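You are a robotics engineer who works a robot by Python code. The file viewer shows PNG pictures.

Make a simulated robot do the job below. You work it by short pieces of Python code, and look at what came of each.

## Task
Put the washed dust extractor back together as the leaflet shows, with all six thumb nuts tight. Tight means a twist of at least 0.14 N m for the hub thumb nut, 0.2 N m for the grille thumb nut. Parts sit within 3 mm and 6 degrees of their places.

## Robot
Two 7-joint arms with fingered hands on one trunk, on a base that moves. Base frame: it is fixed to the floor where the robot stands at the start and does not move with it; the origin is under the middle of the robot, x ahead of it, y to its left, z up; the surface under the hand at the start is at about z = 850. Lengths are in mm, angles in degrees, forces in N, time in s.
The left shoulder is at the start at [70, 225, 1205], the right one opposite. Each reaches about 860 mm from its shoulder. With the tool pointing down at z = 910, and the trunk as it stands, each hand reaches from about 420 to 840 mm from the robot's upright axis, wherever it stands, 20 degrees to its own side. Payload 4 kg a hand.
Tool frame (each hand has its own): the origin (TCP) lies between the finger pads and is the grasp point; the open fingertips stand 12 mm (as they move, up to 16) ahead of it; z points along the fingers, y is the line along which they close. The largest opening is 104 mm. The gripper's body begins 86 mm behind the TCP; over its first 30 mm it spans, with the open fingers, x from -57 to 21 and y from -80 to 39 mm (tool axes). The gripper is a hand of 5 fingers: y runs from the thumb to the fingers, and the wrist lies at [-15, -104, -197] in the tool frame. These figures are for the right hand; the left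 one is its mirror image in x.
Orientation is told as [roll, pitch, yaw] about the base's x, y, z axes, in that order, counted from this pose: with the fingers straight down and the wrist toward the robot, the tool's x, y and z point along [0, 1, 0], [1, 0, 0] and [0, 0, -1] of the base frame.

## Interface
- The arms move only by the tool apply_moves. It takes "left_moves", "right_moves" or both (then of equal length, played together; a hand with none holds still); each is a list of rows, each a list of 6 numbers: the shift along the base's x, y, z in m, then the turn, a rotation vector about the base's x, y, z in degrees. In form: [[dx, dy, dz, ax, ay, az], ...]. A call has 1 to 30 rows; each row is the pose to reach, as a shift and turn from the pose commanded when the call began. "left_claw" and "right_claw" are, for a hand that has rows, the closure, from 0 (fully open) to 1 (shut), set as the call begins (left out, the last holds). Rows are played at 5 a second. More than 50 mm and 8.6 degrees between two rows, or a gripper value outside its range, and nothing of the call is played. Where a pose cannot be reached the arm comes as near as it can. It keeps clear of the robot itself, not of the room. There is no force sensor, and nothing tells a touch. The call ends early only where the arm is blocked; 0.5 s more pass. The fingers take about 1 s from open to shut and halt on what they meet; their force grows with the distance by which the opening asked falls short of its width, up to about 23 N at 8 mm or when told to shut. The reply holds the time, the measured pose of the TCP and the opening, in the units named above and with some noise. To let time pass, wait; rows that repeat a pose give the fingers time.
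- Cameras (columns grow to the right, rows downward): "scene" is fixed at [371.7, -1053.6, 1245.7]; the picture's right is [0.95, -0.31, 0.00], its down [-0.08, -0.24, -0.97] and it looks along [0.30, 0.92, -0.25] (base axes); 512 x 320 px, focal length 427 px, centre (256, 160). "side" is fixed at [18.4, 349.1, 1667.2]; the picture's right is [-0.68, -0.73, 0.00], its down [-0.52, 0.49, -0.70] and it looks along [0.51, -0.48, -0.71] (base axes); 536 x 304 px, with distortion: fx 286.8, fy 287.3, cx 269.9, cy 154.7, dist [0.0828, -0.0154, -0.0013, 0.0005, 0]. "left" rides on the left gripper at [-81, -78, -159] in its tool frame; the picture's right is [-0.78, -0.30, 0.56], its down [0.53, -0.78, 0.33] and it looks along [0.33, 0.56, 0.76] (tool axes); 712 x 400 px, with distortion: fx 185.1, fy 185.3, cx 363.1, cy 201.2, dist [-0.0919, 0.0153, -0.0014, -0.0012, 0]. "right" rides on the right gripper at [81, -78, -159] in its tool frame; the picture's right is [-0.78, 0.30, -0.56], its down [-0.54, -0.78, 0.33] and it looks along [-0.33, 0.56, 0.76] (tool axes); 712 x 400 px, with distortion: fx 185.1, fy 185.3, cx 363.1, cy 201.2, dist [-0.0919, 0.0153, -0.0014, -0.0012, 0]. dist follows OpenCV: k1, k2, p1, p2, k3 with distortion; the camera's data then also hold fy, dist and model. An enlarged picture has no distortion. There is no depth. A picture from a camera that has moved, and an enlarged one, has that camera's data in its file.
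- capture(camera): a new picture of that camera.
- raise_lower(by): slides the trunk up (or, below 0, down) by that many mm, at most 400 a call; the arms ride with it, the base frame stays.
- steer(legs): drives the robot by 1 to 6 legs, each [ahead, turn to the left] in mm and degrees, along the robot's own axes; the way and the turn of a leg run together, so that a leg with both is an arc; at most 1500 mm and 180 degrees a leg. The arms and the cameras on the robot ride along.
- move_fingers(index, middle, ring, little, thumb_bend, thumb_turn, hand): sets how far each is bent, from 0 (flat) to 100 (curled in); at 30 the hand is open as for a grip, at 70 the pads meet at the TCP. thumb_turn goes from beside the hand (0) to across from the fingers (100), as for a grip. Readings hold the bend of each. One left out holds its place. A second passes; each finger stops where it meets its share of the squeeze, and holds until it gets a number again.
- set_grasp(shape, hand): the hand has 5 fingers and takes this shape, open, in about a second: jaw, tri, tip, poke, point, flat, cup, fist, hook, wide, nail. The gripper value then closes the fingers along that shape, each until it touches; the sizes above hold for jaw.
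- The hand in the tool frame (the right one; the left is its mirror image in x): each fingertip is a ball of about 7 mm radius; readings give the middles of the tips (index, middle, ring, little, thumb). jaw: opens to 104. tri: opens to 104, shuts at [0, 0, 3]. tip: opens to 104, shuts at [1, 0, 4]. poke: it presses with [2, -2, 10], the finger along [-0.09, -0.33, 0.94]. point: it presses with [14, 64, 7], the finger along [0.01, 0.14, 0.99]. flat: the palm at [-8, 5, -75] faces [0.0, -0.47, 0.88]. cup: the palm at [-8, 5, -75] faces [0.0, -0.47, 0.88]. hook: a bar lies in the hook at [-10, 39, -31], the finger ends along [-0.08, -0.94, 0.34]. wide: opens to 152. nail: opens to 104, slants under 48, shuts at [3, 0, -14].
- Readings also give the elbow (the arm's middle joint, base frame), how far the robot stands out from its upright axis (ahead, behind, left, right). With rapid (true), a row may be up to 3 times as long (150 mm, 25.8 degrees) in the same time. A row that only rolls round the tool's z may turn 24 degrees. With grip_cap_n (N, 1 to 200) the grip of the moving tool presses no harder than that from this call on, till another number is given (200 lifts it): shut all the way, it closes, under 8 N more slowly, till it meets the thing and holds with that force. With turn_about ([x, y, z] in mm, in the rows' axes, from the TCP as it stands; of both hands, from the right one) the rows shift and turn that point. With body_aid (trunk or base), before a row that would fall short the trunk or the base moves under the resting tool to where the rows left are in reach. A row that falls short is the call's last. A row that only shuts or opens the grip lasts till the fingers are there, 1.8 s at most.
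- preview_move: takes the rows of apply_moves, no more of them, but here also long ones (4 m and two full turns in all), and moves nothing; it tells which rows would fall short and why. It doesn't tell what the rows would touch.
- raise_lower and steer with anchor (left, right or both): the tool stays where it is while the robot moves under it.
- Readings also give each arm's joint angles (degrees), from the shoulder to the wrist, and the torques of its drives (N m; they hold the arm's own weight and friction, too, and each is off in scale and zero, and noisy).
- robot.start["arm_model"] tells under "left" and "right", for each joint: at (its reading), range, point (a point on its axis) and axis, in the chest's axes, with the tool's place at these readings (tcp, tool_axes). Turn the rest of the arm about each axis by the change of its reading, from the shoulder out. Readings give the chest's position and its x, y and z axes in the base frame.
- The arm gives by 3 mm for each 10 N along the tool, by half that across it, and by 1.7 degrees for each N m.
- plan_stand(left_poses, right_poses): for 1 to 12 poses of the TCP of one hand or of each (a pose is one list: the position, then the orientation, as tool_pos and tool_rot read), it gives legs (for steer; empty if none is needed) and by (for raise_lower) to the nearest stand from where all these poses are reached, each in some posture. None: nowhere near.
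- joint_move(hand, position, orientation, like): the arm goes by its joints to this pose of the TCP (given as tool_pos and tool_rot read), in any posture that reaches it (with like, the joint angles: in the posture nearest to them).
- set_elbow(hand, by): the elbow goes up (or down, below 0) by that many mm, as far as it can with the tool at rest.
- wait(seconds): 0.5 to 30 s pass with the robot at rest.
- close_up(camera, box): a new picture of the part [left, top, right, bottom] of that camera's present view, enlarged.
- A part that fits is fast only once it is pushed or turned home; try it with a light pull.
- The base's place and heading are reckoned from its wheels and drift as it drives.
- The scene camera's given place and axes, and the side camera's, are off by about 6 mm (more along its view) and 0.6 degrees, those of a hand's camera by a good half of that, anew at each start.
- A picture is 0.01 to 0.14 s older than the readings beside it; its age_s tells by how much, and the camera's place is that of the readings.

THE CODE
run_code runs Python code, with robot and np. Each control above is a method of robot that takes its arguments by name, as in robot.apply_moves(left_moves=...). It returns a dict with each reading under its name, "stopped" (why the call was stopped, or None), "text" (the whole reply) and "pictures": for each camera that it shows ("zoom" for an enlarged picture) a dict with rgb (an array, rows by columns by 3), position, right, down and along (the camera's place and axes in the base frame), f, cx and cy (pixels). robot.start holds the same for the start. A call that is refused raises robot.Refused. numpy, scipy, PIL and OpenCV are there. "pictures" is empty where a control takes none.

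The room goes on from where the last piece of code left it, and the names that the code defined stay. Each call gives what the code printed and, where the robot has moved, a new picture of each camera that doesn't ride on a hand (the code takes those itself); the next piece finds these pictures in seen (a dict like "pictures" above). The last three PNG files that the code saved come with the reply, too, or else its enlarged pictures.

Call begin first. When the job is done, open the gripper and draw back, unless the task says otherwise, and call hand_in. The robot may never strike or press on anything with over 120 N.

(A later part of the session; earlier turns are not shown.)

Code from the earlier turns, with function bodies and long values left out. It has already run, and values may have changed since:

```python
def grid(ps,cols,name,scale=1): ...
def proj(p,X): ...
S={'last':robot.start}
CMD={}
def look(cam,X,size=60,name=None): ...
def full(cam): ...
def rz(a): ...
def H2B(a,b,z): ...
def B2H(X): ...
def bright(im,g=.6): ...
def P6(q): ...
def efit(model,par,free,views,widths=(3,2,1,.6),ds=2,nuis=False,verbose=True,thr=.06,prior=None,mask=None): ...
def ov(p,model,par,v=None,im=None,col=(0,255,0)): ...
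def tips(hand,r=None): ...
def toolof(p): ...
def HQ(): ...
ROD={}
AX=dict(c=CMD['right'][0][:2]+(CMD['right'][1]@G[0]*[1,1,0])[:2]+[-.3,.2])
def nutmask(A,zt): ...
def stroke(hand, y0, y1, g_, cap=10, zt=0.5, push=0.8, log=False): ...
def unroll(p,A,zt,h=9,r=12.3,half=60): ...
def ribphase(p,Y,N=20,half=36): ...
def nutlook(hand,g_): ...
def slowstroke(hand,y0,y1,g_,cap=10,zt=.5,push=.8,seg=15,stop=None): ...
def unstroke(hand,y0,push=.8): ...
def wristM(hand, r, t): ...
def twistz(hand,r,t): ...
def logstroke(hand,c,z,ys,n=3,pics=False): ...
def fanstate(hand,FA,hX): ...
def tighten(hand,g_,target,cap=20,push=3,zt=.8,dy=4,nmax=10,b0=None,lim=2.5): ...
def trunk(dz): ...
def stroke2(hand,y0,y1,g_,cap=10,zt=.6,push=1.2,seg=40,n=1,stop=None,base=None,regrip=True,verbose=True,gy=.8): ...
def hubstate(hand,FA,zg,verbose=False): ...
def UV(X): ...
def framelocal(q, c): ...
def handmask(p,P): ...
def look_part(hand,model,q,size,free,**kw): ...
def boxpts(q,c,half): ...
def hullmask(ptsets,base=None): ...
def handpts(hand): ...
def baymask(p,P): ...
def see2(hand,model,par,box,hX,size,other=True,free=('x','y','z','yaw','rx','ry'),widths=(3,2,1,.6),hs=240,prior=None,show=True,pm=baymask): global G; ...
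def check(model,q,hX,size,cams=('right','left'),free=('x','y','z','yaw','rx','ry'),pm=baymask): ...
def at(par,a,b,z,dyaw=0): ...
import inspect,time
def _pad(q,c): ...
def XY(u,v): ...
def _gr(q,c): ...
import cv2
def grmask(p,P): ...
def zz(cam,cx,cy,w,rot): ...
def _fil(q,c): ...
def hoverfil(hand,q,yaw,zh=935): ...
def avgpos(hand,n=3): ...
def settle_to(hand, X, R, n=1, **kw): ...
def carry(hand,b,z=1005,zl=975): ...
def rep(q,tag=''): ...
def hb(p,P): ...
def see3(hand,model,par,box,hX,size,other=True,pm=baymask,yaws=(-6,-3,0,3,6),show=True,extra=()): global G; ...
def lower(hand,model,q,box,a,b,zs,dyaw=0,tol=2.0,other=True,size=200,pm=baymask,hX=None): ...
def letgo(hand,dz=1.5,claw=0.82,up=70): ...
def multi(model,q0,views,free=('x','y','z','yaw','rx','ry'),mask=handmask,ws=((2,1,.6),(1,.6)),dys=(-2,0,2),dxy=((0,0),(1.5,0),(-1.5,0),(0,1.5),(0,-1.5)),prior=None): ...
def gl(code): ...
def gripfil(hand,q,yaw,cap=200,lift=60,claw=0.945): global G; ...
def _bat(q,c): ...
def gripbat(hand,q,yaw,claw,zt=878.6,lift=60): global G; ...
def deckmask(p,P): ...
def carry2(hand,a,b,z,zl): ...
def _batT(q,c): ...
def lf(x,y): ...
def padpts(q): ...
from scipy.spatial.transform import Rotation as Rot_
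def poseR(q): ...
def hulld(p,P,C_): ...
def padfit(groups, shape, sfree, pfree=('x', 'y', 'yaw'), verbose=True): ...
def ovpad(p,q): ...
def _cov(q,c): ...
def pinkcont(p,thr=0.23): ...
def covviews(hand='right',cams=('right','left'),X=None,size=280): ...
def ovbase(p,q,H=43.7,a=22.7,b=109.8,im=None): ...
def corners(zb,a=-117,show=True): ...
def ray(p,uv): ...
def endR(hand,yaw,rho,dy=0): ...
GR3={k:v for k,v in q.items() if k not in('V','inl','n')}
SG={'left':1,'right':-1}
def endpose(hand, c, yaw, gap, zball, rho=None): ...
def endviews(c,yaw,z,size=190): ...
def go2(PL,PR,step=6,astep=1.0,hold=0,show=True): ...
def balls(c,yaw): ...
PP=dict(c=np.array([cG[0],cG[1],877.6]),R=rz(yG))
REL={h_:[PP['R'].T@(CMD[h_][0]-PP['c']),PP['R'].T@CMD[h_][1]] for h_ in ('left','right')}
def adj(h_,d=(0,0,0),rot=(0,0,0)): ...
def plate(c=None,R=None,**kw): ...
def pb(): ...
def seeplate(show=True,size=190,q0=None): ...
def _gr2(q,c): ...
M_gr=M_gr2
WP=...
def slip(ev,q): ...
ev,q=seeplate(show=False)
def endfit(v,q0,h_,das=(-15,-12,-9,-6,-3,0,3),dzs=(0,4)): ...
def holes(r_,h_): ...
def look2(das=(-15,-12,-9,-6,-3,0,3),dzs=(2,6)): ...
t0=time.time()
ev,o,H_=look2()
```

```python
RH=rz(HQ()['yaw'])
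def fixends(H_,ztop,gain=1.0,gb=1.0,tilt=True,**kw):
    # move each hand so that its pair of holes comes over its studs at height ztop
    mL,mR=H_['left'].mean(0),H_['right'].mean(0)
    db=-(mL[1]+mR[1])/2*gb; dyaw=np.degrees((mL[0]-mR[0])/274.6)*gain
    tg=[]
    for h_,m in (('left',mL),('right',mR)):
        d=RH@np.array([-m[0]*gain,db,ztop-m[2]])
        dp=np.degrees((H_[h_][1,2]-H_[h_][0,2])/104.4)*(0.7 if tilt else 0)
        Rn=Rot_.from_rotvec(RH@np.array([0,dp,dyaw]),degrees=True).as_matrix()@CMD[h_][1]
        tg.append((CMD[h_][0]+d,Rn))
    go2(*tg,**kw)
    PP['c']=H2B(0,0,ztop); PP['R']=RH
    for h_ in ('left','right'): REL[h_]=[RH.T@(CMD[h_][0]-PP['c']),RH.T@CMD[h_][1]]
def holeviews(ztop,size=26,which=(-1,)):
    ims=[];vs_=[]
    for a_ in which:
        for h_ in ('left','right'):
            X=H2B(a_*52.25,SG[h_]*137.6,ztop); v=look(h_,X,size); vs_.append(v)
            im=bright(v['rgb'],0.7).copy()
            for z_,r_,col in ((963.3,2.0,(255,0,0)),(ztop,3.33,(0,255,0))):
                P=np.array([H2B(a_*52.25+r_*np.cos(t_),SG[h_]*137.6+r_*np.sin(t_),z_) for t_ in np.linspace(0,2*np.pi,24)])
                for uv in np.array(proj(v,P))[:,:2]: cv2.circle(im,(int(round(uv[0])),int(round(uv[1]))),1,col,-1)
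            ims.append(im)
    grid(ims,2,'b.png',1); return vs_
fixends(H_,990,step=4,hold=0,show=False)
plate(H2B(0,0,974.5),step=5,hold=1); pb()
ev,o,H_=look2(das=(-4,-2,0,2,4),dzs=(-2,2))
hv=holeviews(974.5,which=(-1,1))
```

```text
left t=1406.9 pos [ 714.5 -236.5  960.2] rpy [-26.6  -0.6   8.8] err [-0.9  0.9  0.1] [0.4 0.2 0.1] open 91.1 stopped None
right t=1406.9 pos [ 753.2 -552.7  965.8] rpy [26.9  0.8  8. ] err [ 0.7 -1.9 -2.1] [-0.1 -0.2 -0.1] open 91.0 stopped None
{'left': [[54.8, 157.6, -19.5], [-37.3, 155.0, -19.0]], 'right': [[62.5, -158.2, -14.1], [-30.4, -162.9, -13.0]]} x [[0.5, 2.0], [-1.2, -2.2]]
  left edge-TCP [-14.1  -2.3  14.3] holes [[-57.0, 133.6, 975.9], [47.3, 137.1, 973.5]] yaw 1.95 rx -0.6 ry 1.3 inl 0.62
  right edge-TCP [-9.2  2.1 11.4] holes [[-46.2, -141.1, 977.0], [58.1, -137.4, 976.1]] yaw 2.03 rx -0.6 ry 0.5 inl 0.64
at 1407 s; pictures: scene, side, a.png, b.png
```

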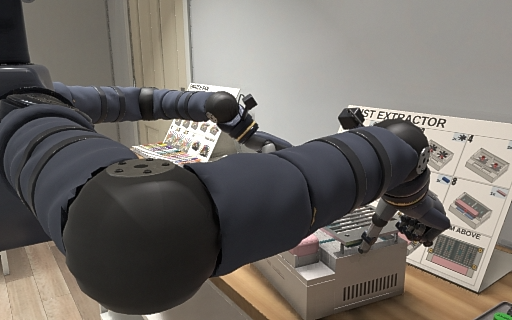

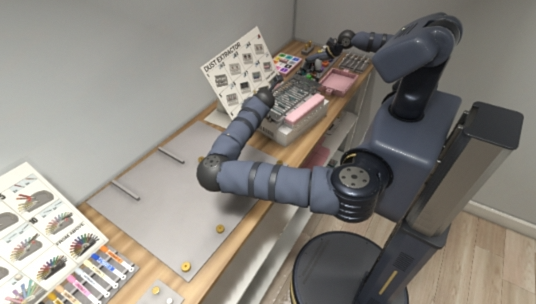

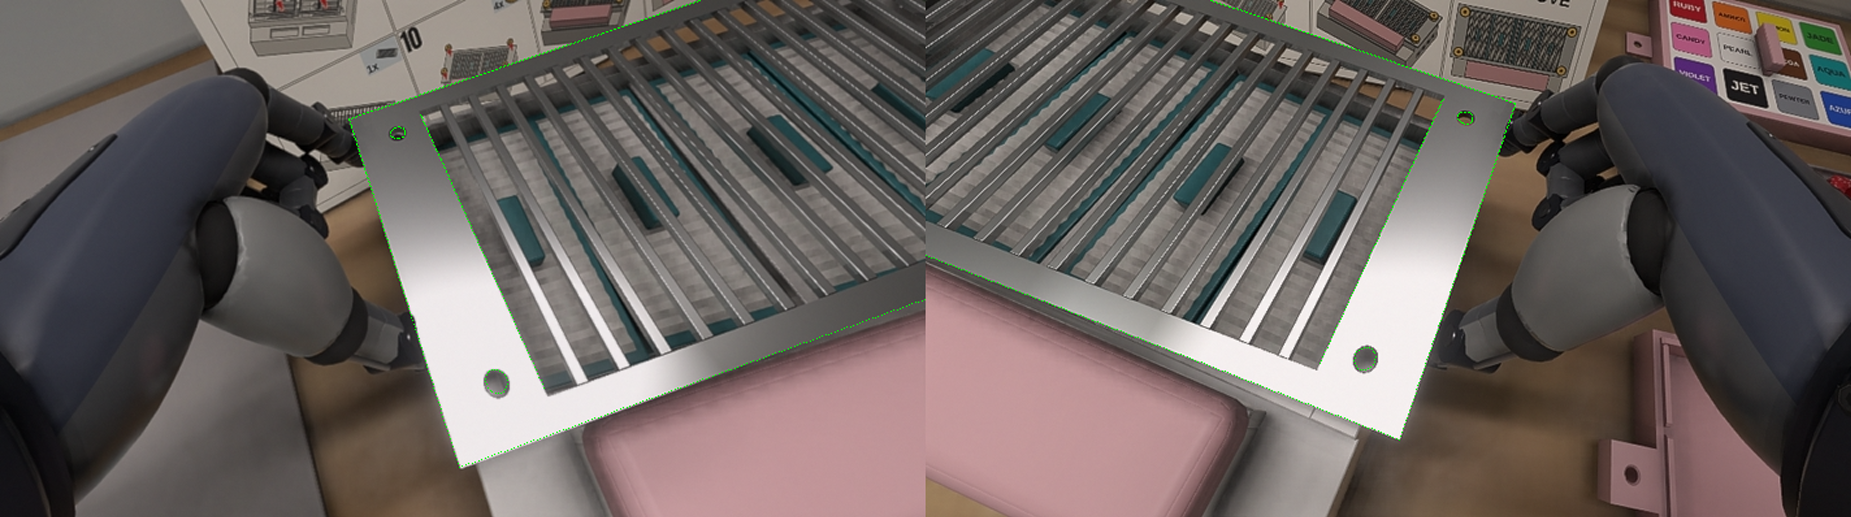

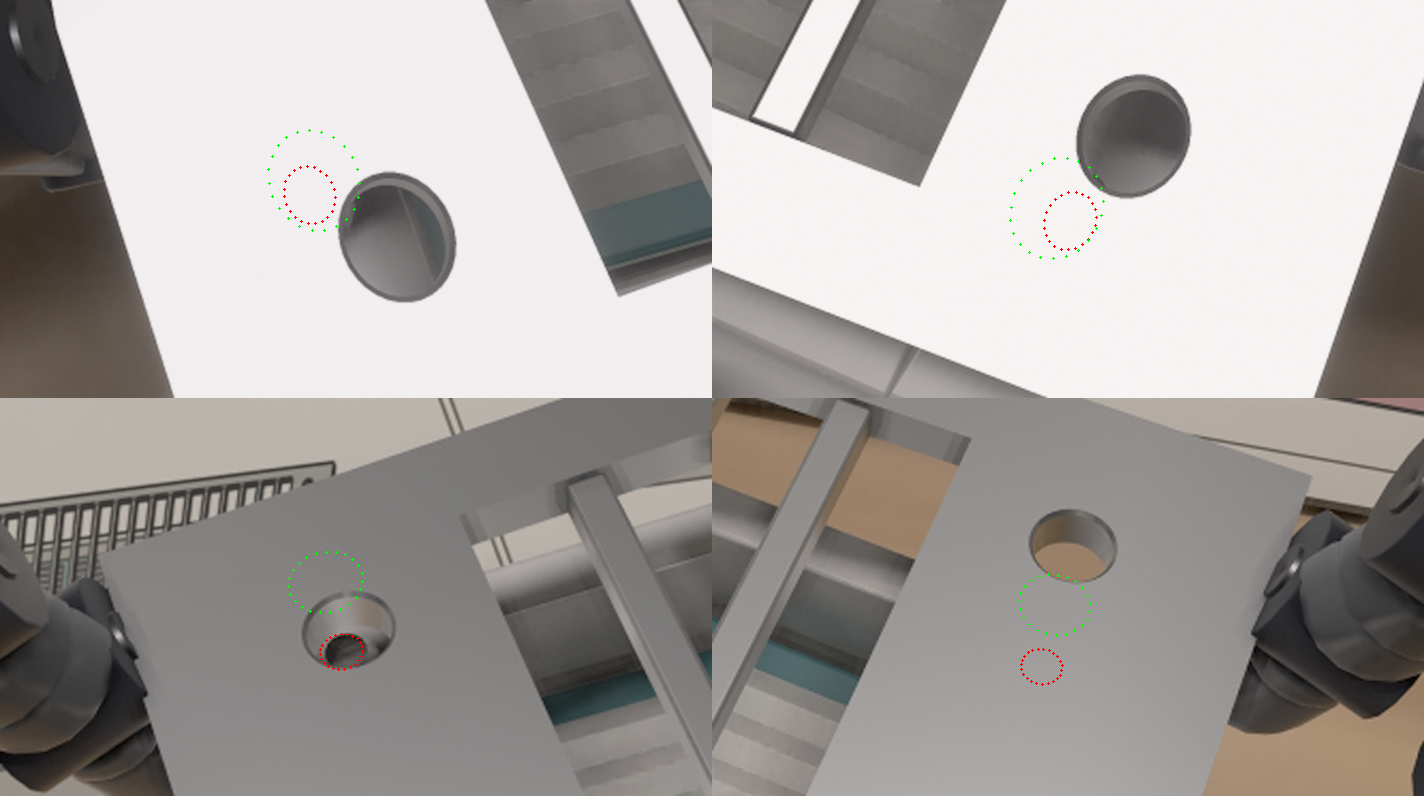

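```python
import inspect
print(H_)
print(PP); print(REL)
print(AX); print(ROD)
holeviews(975.5,40)
```

```text
{'left': array([[-57.01226272, 133.55532911, 975.9355176 ],
       [ 47.30003853, 137.10418712, 973.54607957]]), 'right': array([[ -46.21792403, -141.07409532,  977.04037409],
       [  58.11221204, -137.37572075,  976.089199  ]])}
{'c': array([ 721.15554294, -394.02190613,  974.5       ]), 'R': array([[ 0.99502336, -0.09964191,  0.        ],
       [ 0.09964191,  0.99502336,  0.        ],
       [ 0.        ,  0.        ,  1.        ]])}
{'left': [array([  9.88559102, 156.39212942, -14.40632261]), array([[-0.04018406,  0.99855339,  0.03572638],
       [ 0.89009462,  0.05201968, -0.45279744],
       [-0.4540009 ,  0.01360462, -0.89089736]])], 'right': [array([  15.58605652, -159.10164667,   -6.62757384]), array([[-0.02889679,  0.99897536, -0.03483115],
       [ 0.89035732,  0.04156215,  0.45336126],
       [ 0.45434439, -0.01791148, -0.89064603]])]}
{'c': array([ 714.46149414, -326.31695083]), 'z': np.float64(909.4536175002233)}
{'s1': {'x': np.float64(714.9730316502261), 'y': np.float64(-328.4727293635219), 'z': np.float64(905.0346043423556), 'yaw': 0, 'V': array([[0., 0., 0., 0., 0., 0.],
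       [0., 0., 0., 0., 0., 0.],
       [0., 0., 0., 0., 0., 0.],
       [0., 0., 0., 0., 0., 0.],
       [0., 0., 0., 0., 0., 0.],
       [0., 0., 0., 0., 0., 0.],
       [0., 0., 0., 0., 0., 0.]]), 'inl': 0.6452702702702703, 'n': 296}, 's2': {'x': np.float64(727.8871920563379), 'y': np.float64(-460.356106416637), 'z': np.float64(904.8724078067063), 'yaw': 0, 'V': array([[0., 0., 0., 0., 0., 0.],
       [0., 0., 0., 0., 0., 0.],
       [0., 0., 0., 0., 0., 0.],
       [0., 0., 0., 0., 0., 0.],
       [0., 0., 0., 0., 0., 0.],
       [0., 0., 0., 0., 0., 0.],
       [0., 0., 0., 0., 0., 0.]]), 'inl': 0.6019108280254777, 'n': 314}, 'nl': {'x': np.float64(655.5277903191738), 'y': np.float64(-262.287516278685), 'z': np.float64(963.4599317305936), 'yaw': 0, 'V': array([[0., 0., 0., 0., 0., 0.],
       [0., 0., 0., 0., 0., 0.],
       [0., 0., 0., 0., 0., 0.],
       [0., 0., 0., 0., 0., 0.],
       [0., 0., 0., 0., 0., 0.],
       [0., 0., 0., 0., 0., 0.],
       [0., 0., 0., 0., 0., 0.]]), 'inl': 0.8191489361702128, 'n': 188}, 'fl': {'x': np.float64(759.540479436184), 'y': np.float64(-251.71276320482045), 'z': np.float64(963.1539904046081), 'yaw': 0, 'V': array([[0., 0., 0., 0., 0., 0.],
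       [0., 0., 0., 0., 0., 0.],
       [0., 0., 0., 0., 0., 0.],
       [0., 0., 0., 0., 0., 0.],
       [0., 0., 0., 0., 0., 0.],
       [0., 0., 0., 0., 0., 0.],
       [0., 0., 0., 0., 0., 0.]]), 'inl': 0.6236559139784946, 'n': 186}, 'nr': {'x': np.float64(682.8914176601935), 'y': np.float64(-535.8562976996507), 'z': np.float64(963.6665978588859), 'yaw': 0, 'V': array([[0., 0., 0., 0., 0., 0.],
       [0., 0., 0., 0., 0., 0.],
       [0., 0., 0., 0., 0., 0.],
       [0., 0., 0., 0., 0., 0.],
       [0., 0., 0., 0., 0., 0.],
       [0., 0., 0., 0., 0., 0.],
       [0., 0., 0., 0., 0., 0.]]), 'inl': 0.6236559139784946, 'n': 186}, 'fr': {'x': np.float64(786.8727034543257), 'y': np.float64(-525.8977798117744), 'z': np.float64(963.1707041788002), 'yaw': 0, 'V': array([[0., 0., 0., 0., 0., 0.],
       [0., 0., 0., 0., 0., 0.],
       [0., 0., 0., 0., 0., 0.],
       [0., 0., 0., 0., 0., 0.],
       [0., 0., 0., 0., 0., 0.],
       [0., 0., 0., 0., 0., 0.],
       [0., 0., 0., 0., 0., 0.]]), 'inl': 0.5581395348837209, 'n': 215}}
at 1407 s; pictures: b.png
```

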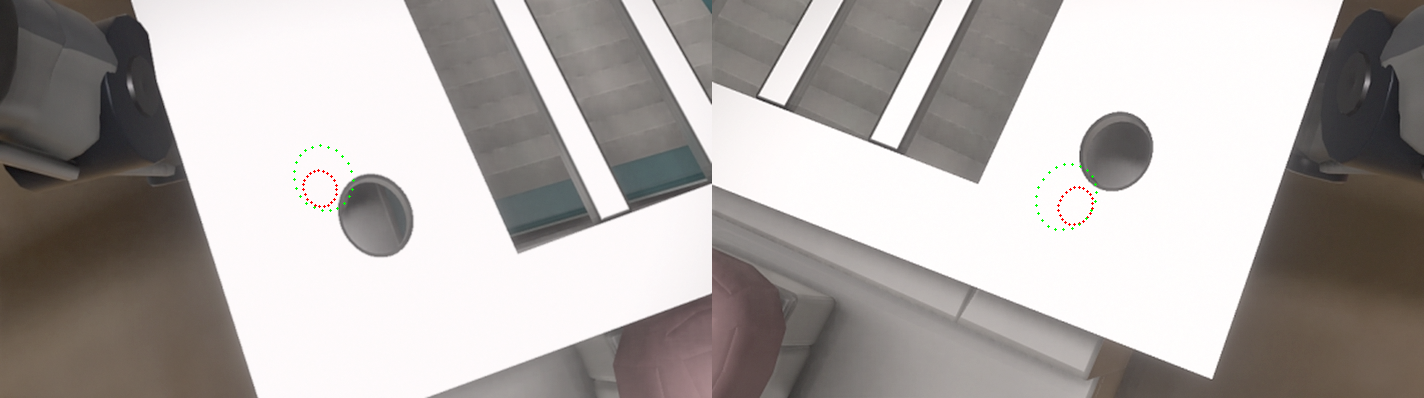

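```python
import dis
dis.dis(fixends)
ps=[full('left'),full('right'),look('side',H2B(0,0,965),420),look('scene',H2B(0,0,965),420)]
grid(ps,2,'a.png')
```

```text
2           RESUME                   0

  4           LOAD_FAST                0 (H_)
              LOAD_CONST               1 ('left')
              BINARY_SUBSCR
              LOAD_ATTR                1 (mean + NULL|self)
              LOAD_CONST               2 (0)
              CALL                     1
              LOAD_FAST                0 (H_)
              LOAD_CONST               3 ('right')
              BINARY_SUBSCR
              LOAD_ATTR                1 (mean + NULL|self)
              LOAD_CONST               2 (0)
              CALL                     1
              STORE_FAST_STORE_FAST  118 (mR, mL)

  5           LOAD_FAST                6 (mL)
              LOAD_CONST               4 (1)
              BINARY_SUBSCR
              LOAD_FAST                7 (mR)
              LOAD_CONST               4 (1)
              BINARY_SUBSCR
              BINARY_OP                0 (+)
              UNARY_NEGATIVE
              LOAD_CONST               5 (2)
              BINARY_OP               11 (/)
              LOAD_FAST                3 (gb)
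              BINARY_OP                5 (*)
              STORE_FAST               8 (db)
              LOAD_GLOBAL              2 (np)
              LOAD_ATTR                5 (degrees + NULL|self)
              LOAD_FAST                6 (mL)
              LOAD_CONST               2 (0)
              BINARY_SUBSCR
              LOAD_FAST                7 (mR)
              LOAD_CONST               2 (0)
              BINARY_SUBSCR
              BINARY_OP               10 (-)
              LOAD_CONST               6 (274.6)
              BINARY_OP               11 (/)
              CALL                     1
              LOAD_FAST                2 (gain)
              BINARY_OP                5 (*)
              STORE_FAST               9 (dyaw)

  6           BUILD_LIST               0
              STORE_FAST              10 (tg)

  7           LOAD_CONST               1 ('left')
              LOAD_FAST                6 (mL)
              BUILD_TUPLE              2
              LOAD_CONST               3 ('right')
              LOAD_FAST                7 (mR)
              BUILD_TUPLE              2
              BUILD_TUPLE              2
              GET_ITER
      L1:     FOR_ITER               204 (to L4)
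              UNPACK_SEQUENCE          2
              STORE_FAST_STORE_FAST  188 (h_, m)

  8           LOAD_GLOBAL              6 (RH)
              LOAD_GLOBAL              2 (np)
              LOAD_ATTR                9 (array + NULL|self)
              LOAD_FAST               12 (m)
              LOAD_CONST               2 (0)
              BINARY_SUBSCR
              UNARY_NEGATIVE
              LOAD_FAST                2 (gain)
              BINARY_OP                5 (*)
              LOAD_FAST_LOAD_FAST    129 (db, ztop)
              LOAD_FAST               12 (m)
              LOAD_CONST               5 (2)
              BINARY_SUBSCR
              BINARY_OP               10 (-)
              BUILD_LIST               3
              CALL                     1
              BINARY_OP                4 (@)
              STORE_FAST              13 (d)

  9           LOAD_GLOBAL              2 (np)
              LOAD_ATTR                5 (degrees + NULL|self)
              LOAD_FAST_LOAD_FAST     11 (H_, h_)
              BINARY_SUBSCR
              LOAD_CONST               7 ((1, 2))
              BINARY_SUBSCR
              LOAD_FAST_LOAD_FAST     11 (H_, h_)
              BINARY_SUBSCR
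              LOAD_CONST               8 ((0, 2))
              BINARY_SUBSCR
              BINARY_OP               10 (-)
              LOAD_CONST               9 (104.4)
              BINARY_OP               11 (/)
              CALL                     1
              LOAD_FAST                4 (tilt)
              TO_BOOL
              POP_JUMP_IF_FALSE        2 (to L2)
              LOAD_CONST              10 (0.7)
              JUMP_FORWARD             1 (to L3)
      L2:     LOAD_CONST               2 (0)
      L3:     BINARY_OP                5 (*)
              STORE_FAST              14 (dp)

 10           LOAD_GLOBAL             10 (Rot_)
              LOAD_ATTR               13 (from_rotvec + NULL|self)
              LOAD_GLOBAL              6 (RH)
              LOAD_GLOBAL              2 (np)
              LOAD_ATTR                9 (array + NULL|self)
              LOAD_CONST               2 (0)
              LOAD_FAST_LOAD_FAST    233 (dp, dyaw)
              BUILD_LIST               3
              CALL                     1
              BINARY_OP                4 (@)
              LOAD_CONST              11 (True)
              LOAD_CONST              12 (('degrees',))
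              CALL_KW                  2
              LOAD_ATTR               15 (as_matrix + NULL|self)
              CALL                     0
              LOAD_GLOBAL             16 (CMD)
              LOAD_FAST               11 (h_)
              BINARY_SUBSCR
              LOAD_CONST               4 (1)
              BINARY_SUBSCR
              BINARY_OP                4 (@)
              STORE_FAST              15 (Rn)

 11           LOAD_FAST               10 (tg)
              LOAD_ATTR               19 (append + NULL|self)
              LOAD_GLOBAL             16 (CMD)
              LOAD_FAST               11 (h_)
              BINARY_SUBSCR
              LOAD_CONST               2 (0)
              BINARY_SUBSCR
              LOAD_FAST               13 (d)
              BINARY_OP                0 (+)
              LOAD_FAST               15 (Rn)
              BUILD_TUPLE              2
              CALL                     1
              POP_TOP
              JUMP_BACKWARD          206 (to L1)

  7   L4:     END_FOR
              POP_TOP

 12           LOAD_GLOBAL             21 (go2 + NULL)
              LOAD_FAST               10 (tg)
              BUILD_MAP                0
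              LOAD_FAST                5 (kw)
              DICT_MERGE               1
              CALL_FUNCTION_EX         1
              POP_TOP

 13           LOAD_GLOBAL             23 (H2B + NULL)
              LOAD_CONST               2 (0)
              LOAD_CONST               2 (0)
              LOAD_FAST                1 (ztop)
              CALL                     3
              LOAD_GLOBAL             24 (PP)
              LOAD_CONST              13 ('c')
              STORE_SUBSCR
              LOAD_GLOBAL              6 (RH)
              LOAD_GLOBAL             24 (PP)
              LOAD_CONST              14 ('R')
              STORE_SUBSCR

 14           LOAD_CONST              15 (('left', 'right'))
              GET_ITER
      L5:     FOR_ITER                78 (to L6)
              STORE_FAST              11 (h_)
              LOAD_GLOBAL              6 (RH)
              LOAD_ATTR               26 (T)
              LOAD_GLOBAL             16 (CMD)
              LOAD_FAST               11 (h_)
              BINARY_SUBSCR
              LOAD_CONST               2 (0)
              BINARY_SUBSCR
              LOAD_GLOBAL             24 (PP)
              LOAD_CONST              13 ('c')
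              BINARY_SUBSCR
              BINARY_OP               10 (-)
              BINARY_OP                4 (@)
              LOAD_GLOBAL              6 (RH)
              LOAD_ATTR               26 (T)
              LOAD_GLOBAL             16 (CMD)
              LOAD_FAST               11 (h_)
              BINARY_SUBSCR
              LOAD_CONST               4 (1)
              BINARY_SUBSCR
              BINARY_OP                4 (@)
              BUILD_LIST               2
              LOAD_GLOBAL             28 (REL)
              LOAD_FAST               11 (h_)
              STORE_SUBSCR
              JUMP_BACKWARD           80 (to L5)
      L6:     END_FOR
              POP_TOP
              RETURN_CONST             0 (None)
at 1407 s; pictures: a.png
```

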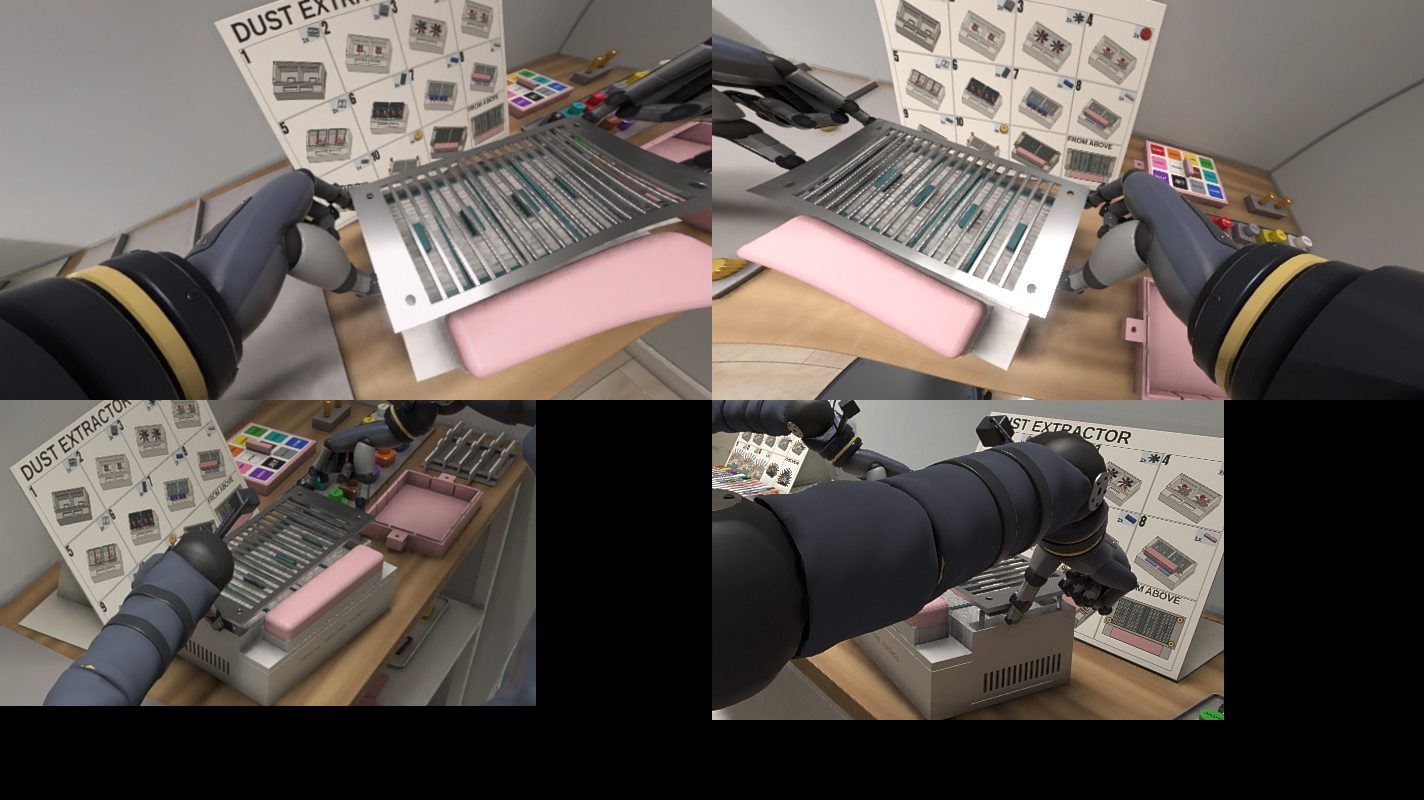

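```python
fixends(H_,970.5,gain=1.0,gb=1.0,tilt=True,step=8,hold=0)
ev,o,H_=look2(das=(-8,-6,-4,-2,0,2,4),dzs=(-4,0))
print(H_)
holeviews(float(np.mean([H_['left'][:,2],H_['right'][:,2]])),40,which=(-1,1))
```

```text
left t=1408.0 pos [ 719.9 -234.9  955.6] rpy [-27.1  -1.8   6.6] err [-0.1  0.1 -0.3] [-0.1 -0.1  0.2] open 96.0 stopped None
right t=1408.0 pos [ 745.2 -550.9  959.9] rpy [26.9  0.5  5.7] err [-1.2 -1.5 -1.9] [-0.1 -0.2 -0.1] open 93.7 stopped None
  left edge-TCP [-21.1  -1.9  13.9] holes [[-58.5, 137.1, 969.9], [45.9, 138.0, 970.4]] yaw 0.49 rx -0.1 ry -0.3 inl 0.71
  right edge-TCP [-13.    2.2  11. ] holes [[-56.7, -137.8, 969.8], [47.7, -136.9, 970.7]] yaw 0.52 rx -0.0 ry -0.5 inl 0.73
{'left': array([[-58.50653961, 137.09009563, 969.88447402],
       [ 45.88860506, 137.97457538, 970.36558174]]), 'right': array([[ -56.65277634, -137.83275113,  969.81690471],
       [  47.73952601, -136.88869338,  970.66305144]])}
at 1408 s; pictures: scene, side, a.png, b.png
```

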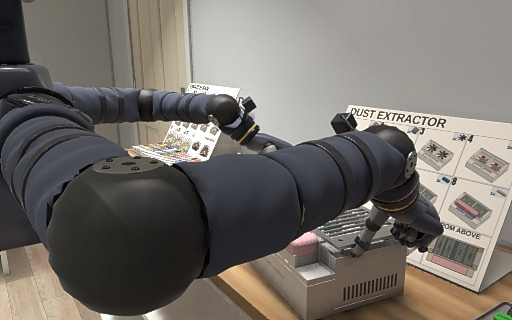

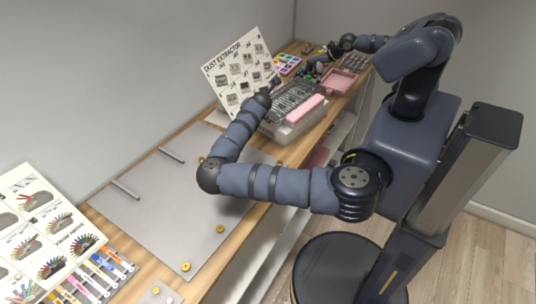

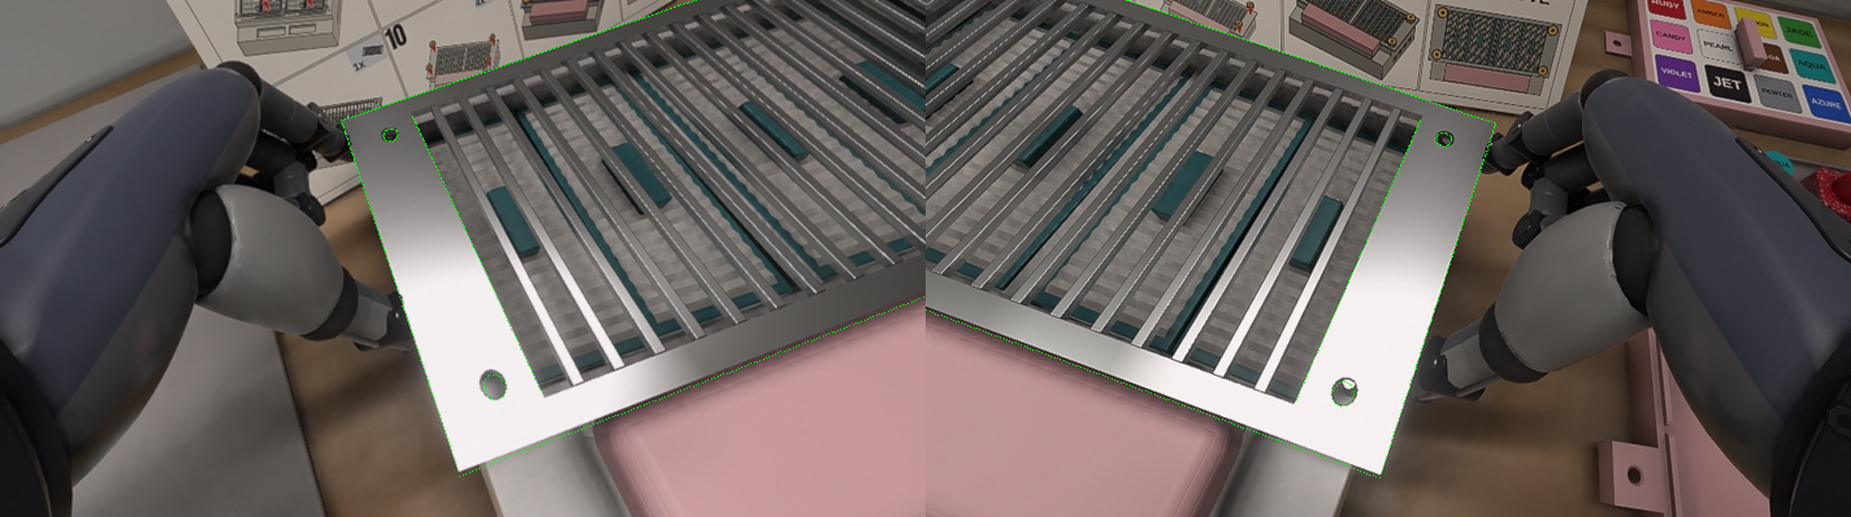

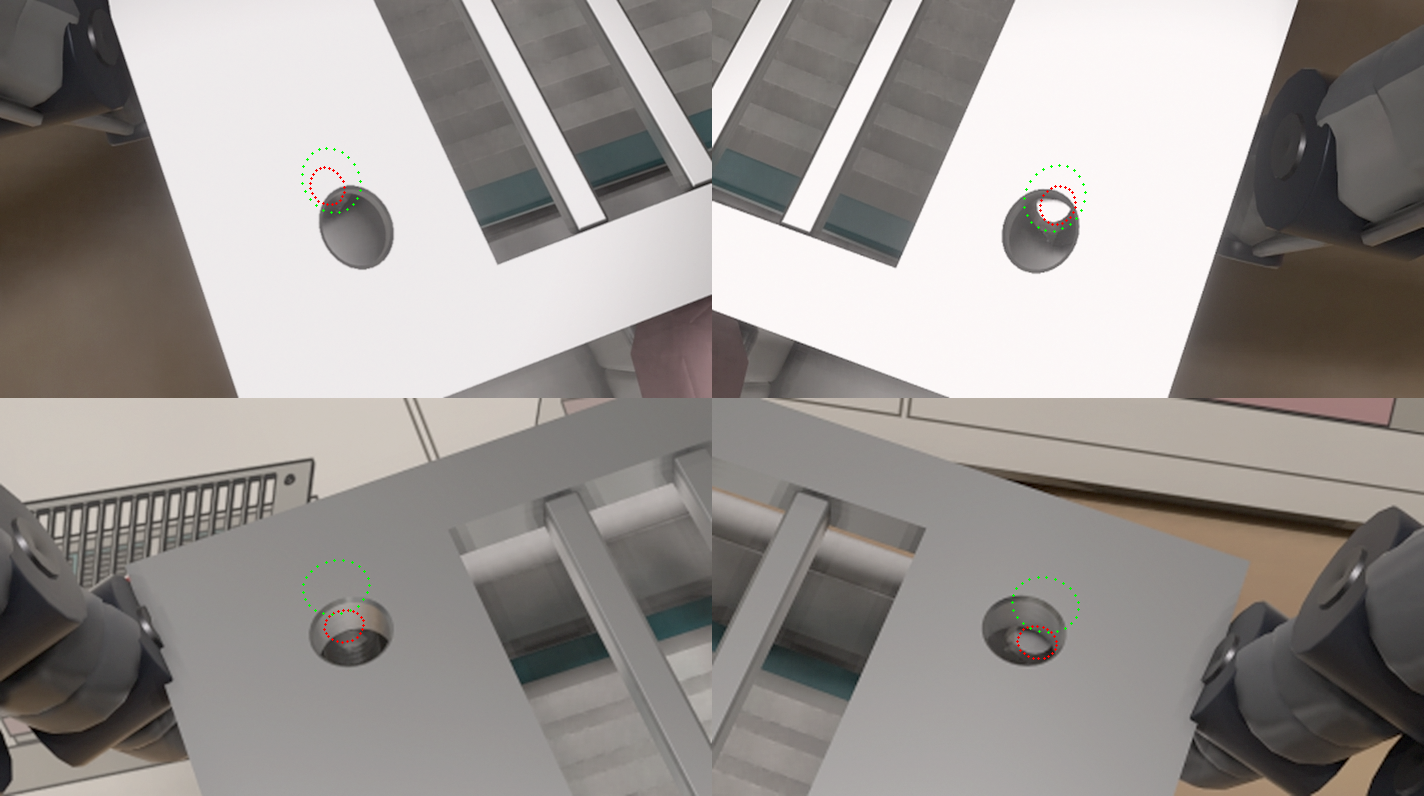

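```python
tg=[]
for h_,da,dy in (('left',8.3,-0.4),('right',6.0,-0.4)):
    tg.append((CMD[h_][0]+RH@np.array([da,0,-4.8]), CMD[h_][1]))
go2(*tg,step=12,hold=0)
ev,o,H_=look2(das=(-6,-4,-2,0,2,4),dzs=(-8,-4))
print(H_)
holeviews(float(np.mean([H_['left'][:,2],H_['right'][:,2]])),40,which=(-1,1))
```

```text
left t=1408.8 pos [ 727.3 -232.8  951.1] rpy [-27.   -1.8   6.4] err [-1.   1.4  0. ] [ 0.  -0.1 -0. ] open 95.3 stopped None
right t=1408.8 pos [ 752.4 -549.6  955.8] rpy [26.9  0.6  5.7] err [ 0.  -0.8 -1.2] [-0.1 -0.1 -0.1] open 94.0 stopped None
  left edge-TCP [-20.1  -1.6  14.6] holes [[-50.7, 138.6, 967.1], [53.6, 138.5, 965.6]] yaw -0.03 rx 0.0 ry 0.8 inl 0.69
  right edge-TCP [-13.4   2.4  11.7] holes [[-50.5, -137.1, 967.3], [53.9, -137.0, 966.6]] yaw 0.05 rx -0.3 ry 0.4 inl 0.71
{'left': array([[-50.7436606 , 138.6031946 , 967.09811303],
       [ 53.64506442, 138.54744663, 965.56482229]]), 'right': array([[ -50.54542195, -137.12840362,  967.26232194],
       [  53.85247183, -137.04282449,  966.60471257]])}
at 1409 s; pictures: scene, side, a.png, b.png
```

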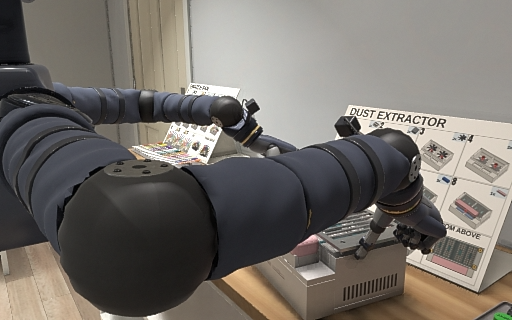

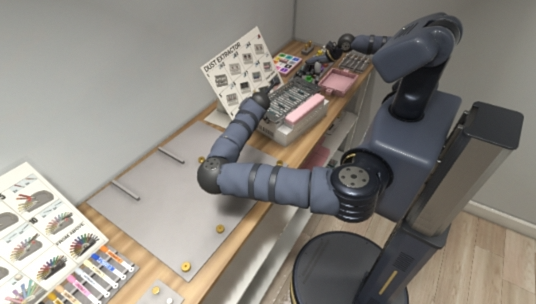

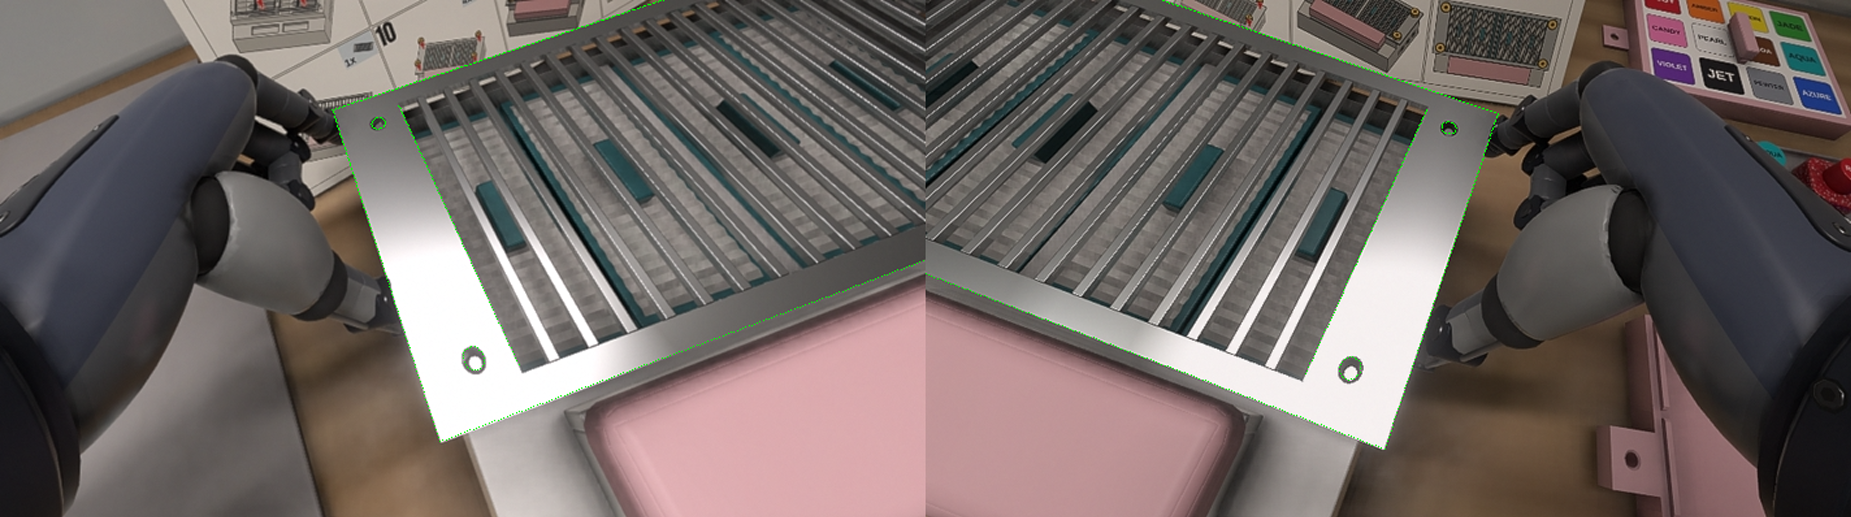

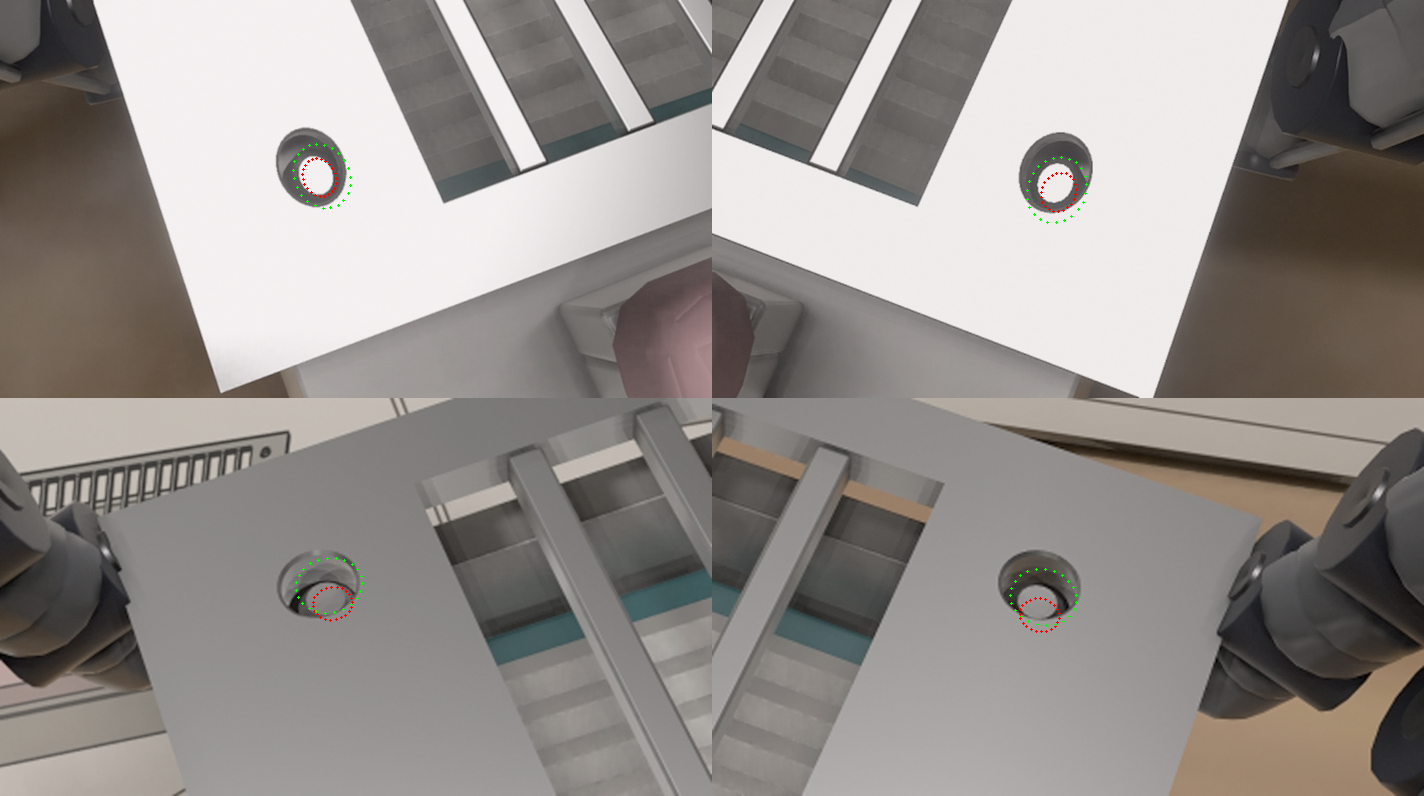

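```python
for h_ in ('left','right'):
    T=tips(h_)
    print(h_); print(np.round([B2H(t) for t in (T.values() if isinstance(T,dict) else T)],1))
```

```text
left
[[ 68.5 158.9 947.2]
 [ 17.2 192.9 996.4]
 [ 15.  209.5 994.5]
 [ 13.7 222.4 995.5]
 [-25.9 158.7 944.5]]
right
[[  62.6 -156.4  951. ]
 [  11.9 -190.2  999.9]
 [  10.4 -208.3  999.4]
 [   8.9 -220.8  998. ]
 [ -33.7 -157.9  951.6]]
at 1409 s; pictures: none, as the robot has not moved
```

```python
tg=[]
for h_ in ('left','right'):
    tg.append((CMD[h_][0]+RH@np.array([-0.8,-0.4,-7]), CMD[h_][1]))
go2(*tg,step=4,hold=0)
ev,o,H_=look2(das=(-2,0,2),dzs=(-15,-11,-8))
print(H_)
holeviews(float(np.mean([H_['left'][:,2],H_['right'][:,2]])),40,which=(-1,1))
```

```text
left t=1409.7 pos [ 726.2 -233.4  944.3] rpy [-27.1  -1.7   6.5] err [-1.3  1.3  0.2] [-0.1 -0.   0.1] open 93.3 stopped None
right t=1409.7 pos [ 752.1 -549.7  948.5] rpy [26.9  0.5  5.7] err [ 0.5 -0.4 -1.5] [-0.1 -0.2 -0.1] open 93.5 stopped None
  left edge-TCP [-20.1  -1.6  14.1] holes [[-51.6, 138.5, 959.8], [52.8, 138.3, 958.7]] yaw -0.06 rx -0.0 ry 0.6 inl 0.72
  right edge-TCP [-13.7   2.2  11.2] holes [[-50.8, -137.1, 959.2], [53.6, -136.9, 958.6]] yaw 0.10 rx 0.0 ry 0.3 inl 0.66
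{'left': array([[-51.5932159 , 138.4553598 , 959.84216103],
       [ 52.80066038, 138.34939083, 958.71638833]]), 'right': array([[ -50.77573051, -137.10661357,  959.23592502],
       [  53.62245099, -136.92757192,  958.64631287]])}
at 1410 s; pictures: scene, side, a.png, b.png
```

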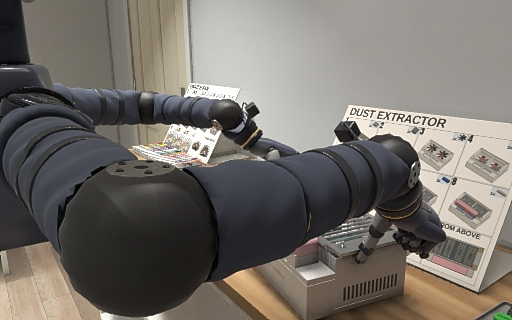

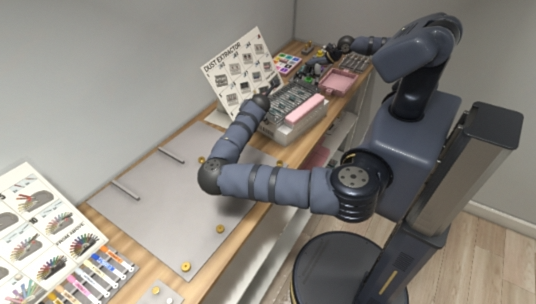

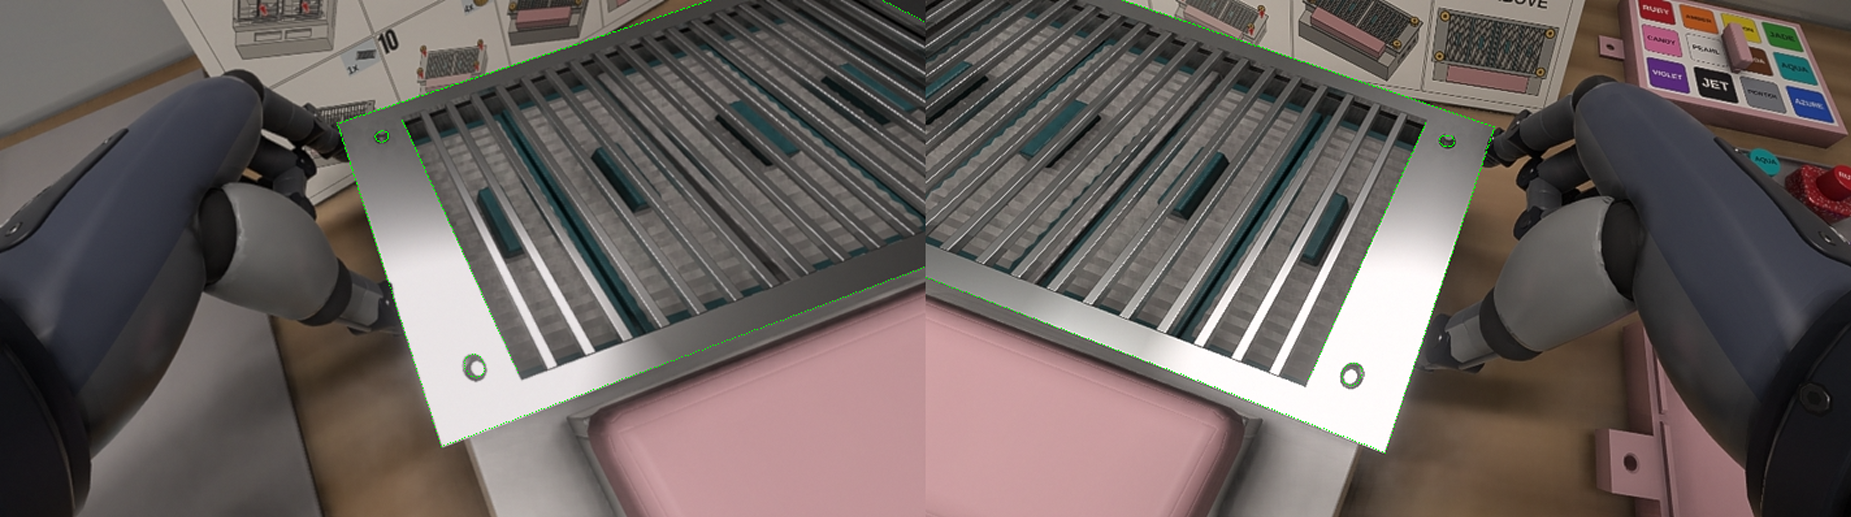

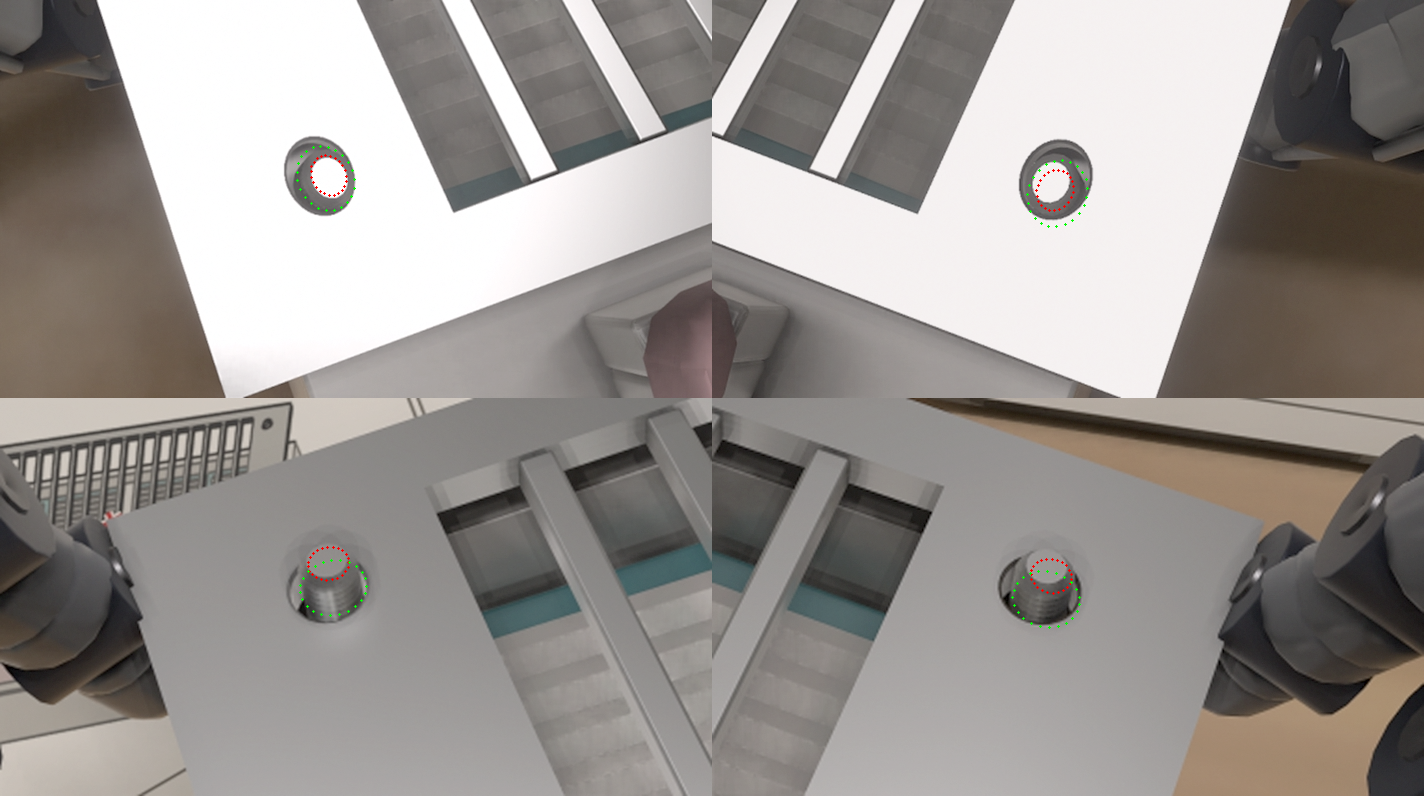

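```python
tg=[]
for h_ in ('left','right'):
    tg.append((CMD[h_][0]+RH@np.array([-0.6,-0.3,-10.8]), CMD[h_][1]))
go2(*tg,step=4,hold=0)
ev,o,H_=look2(das=(-2,0,2),dzs=(-25,-22))
print(H_)
holeviews(float(np.mean([H_['left'][:,2],H_['right'][:,2]])),40,which=(-1,1))
```

```text
left t=1410.8 pos [ 726.2 -235.9  935.2] rpy [-27.1  -2.    6.5] err [-0.8 -0.9  1.9] [-0.  -0.3  0.1] open 95.4 stopped None
right t=1410.8 pos [ 751.2 -549.6  938.5] rpy [26.9  0.5  5.7] err [ 0.1  0.1 -0.7] [-0.1 -0.2 -0.1] open 91.4 stopped None
  left edge-TCP [-20.4  -1.5  15. ] holes [[-51.9, 137.1, 949.5], [52.5, 137.4, 952.0]] yaw 0.15 rx 0.4 ry -1.3 inl 0.64
  right edge-TCP [-12.8   1.6  12.8] holes [[-51.2, -137.2, 951.6], [53.2, -137.4, 950.4]] yaw -0.11 rx -0.1 ry 0.6 inl 0.70
{'left': array([[-51.86544804, 137.07270585, 949.52301788],
       [ 52.50556471, 137.35323603, 951.96699032]]), 'right': array([[ -51.17921622, -137.16342458,  951.61228545],
       [  53.21390851, -137.36534007,  950.4312944 ]])}
at 1411 s; pictures: scene, side, a.png, b.png
```

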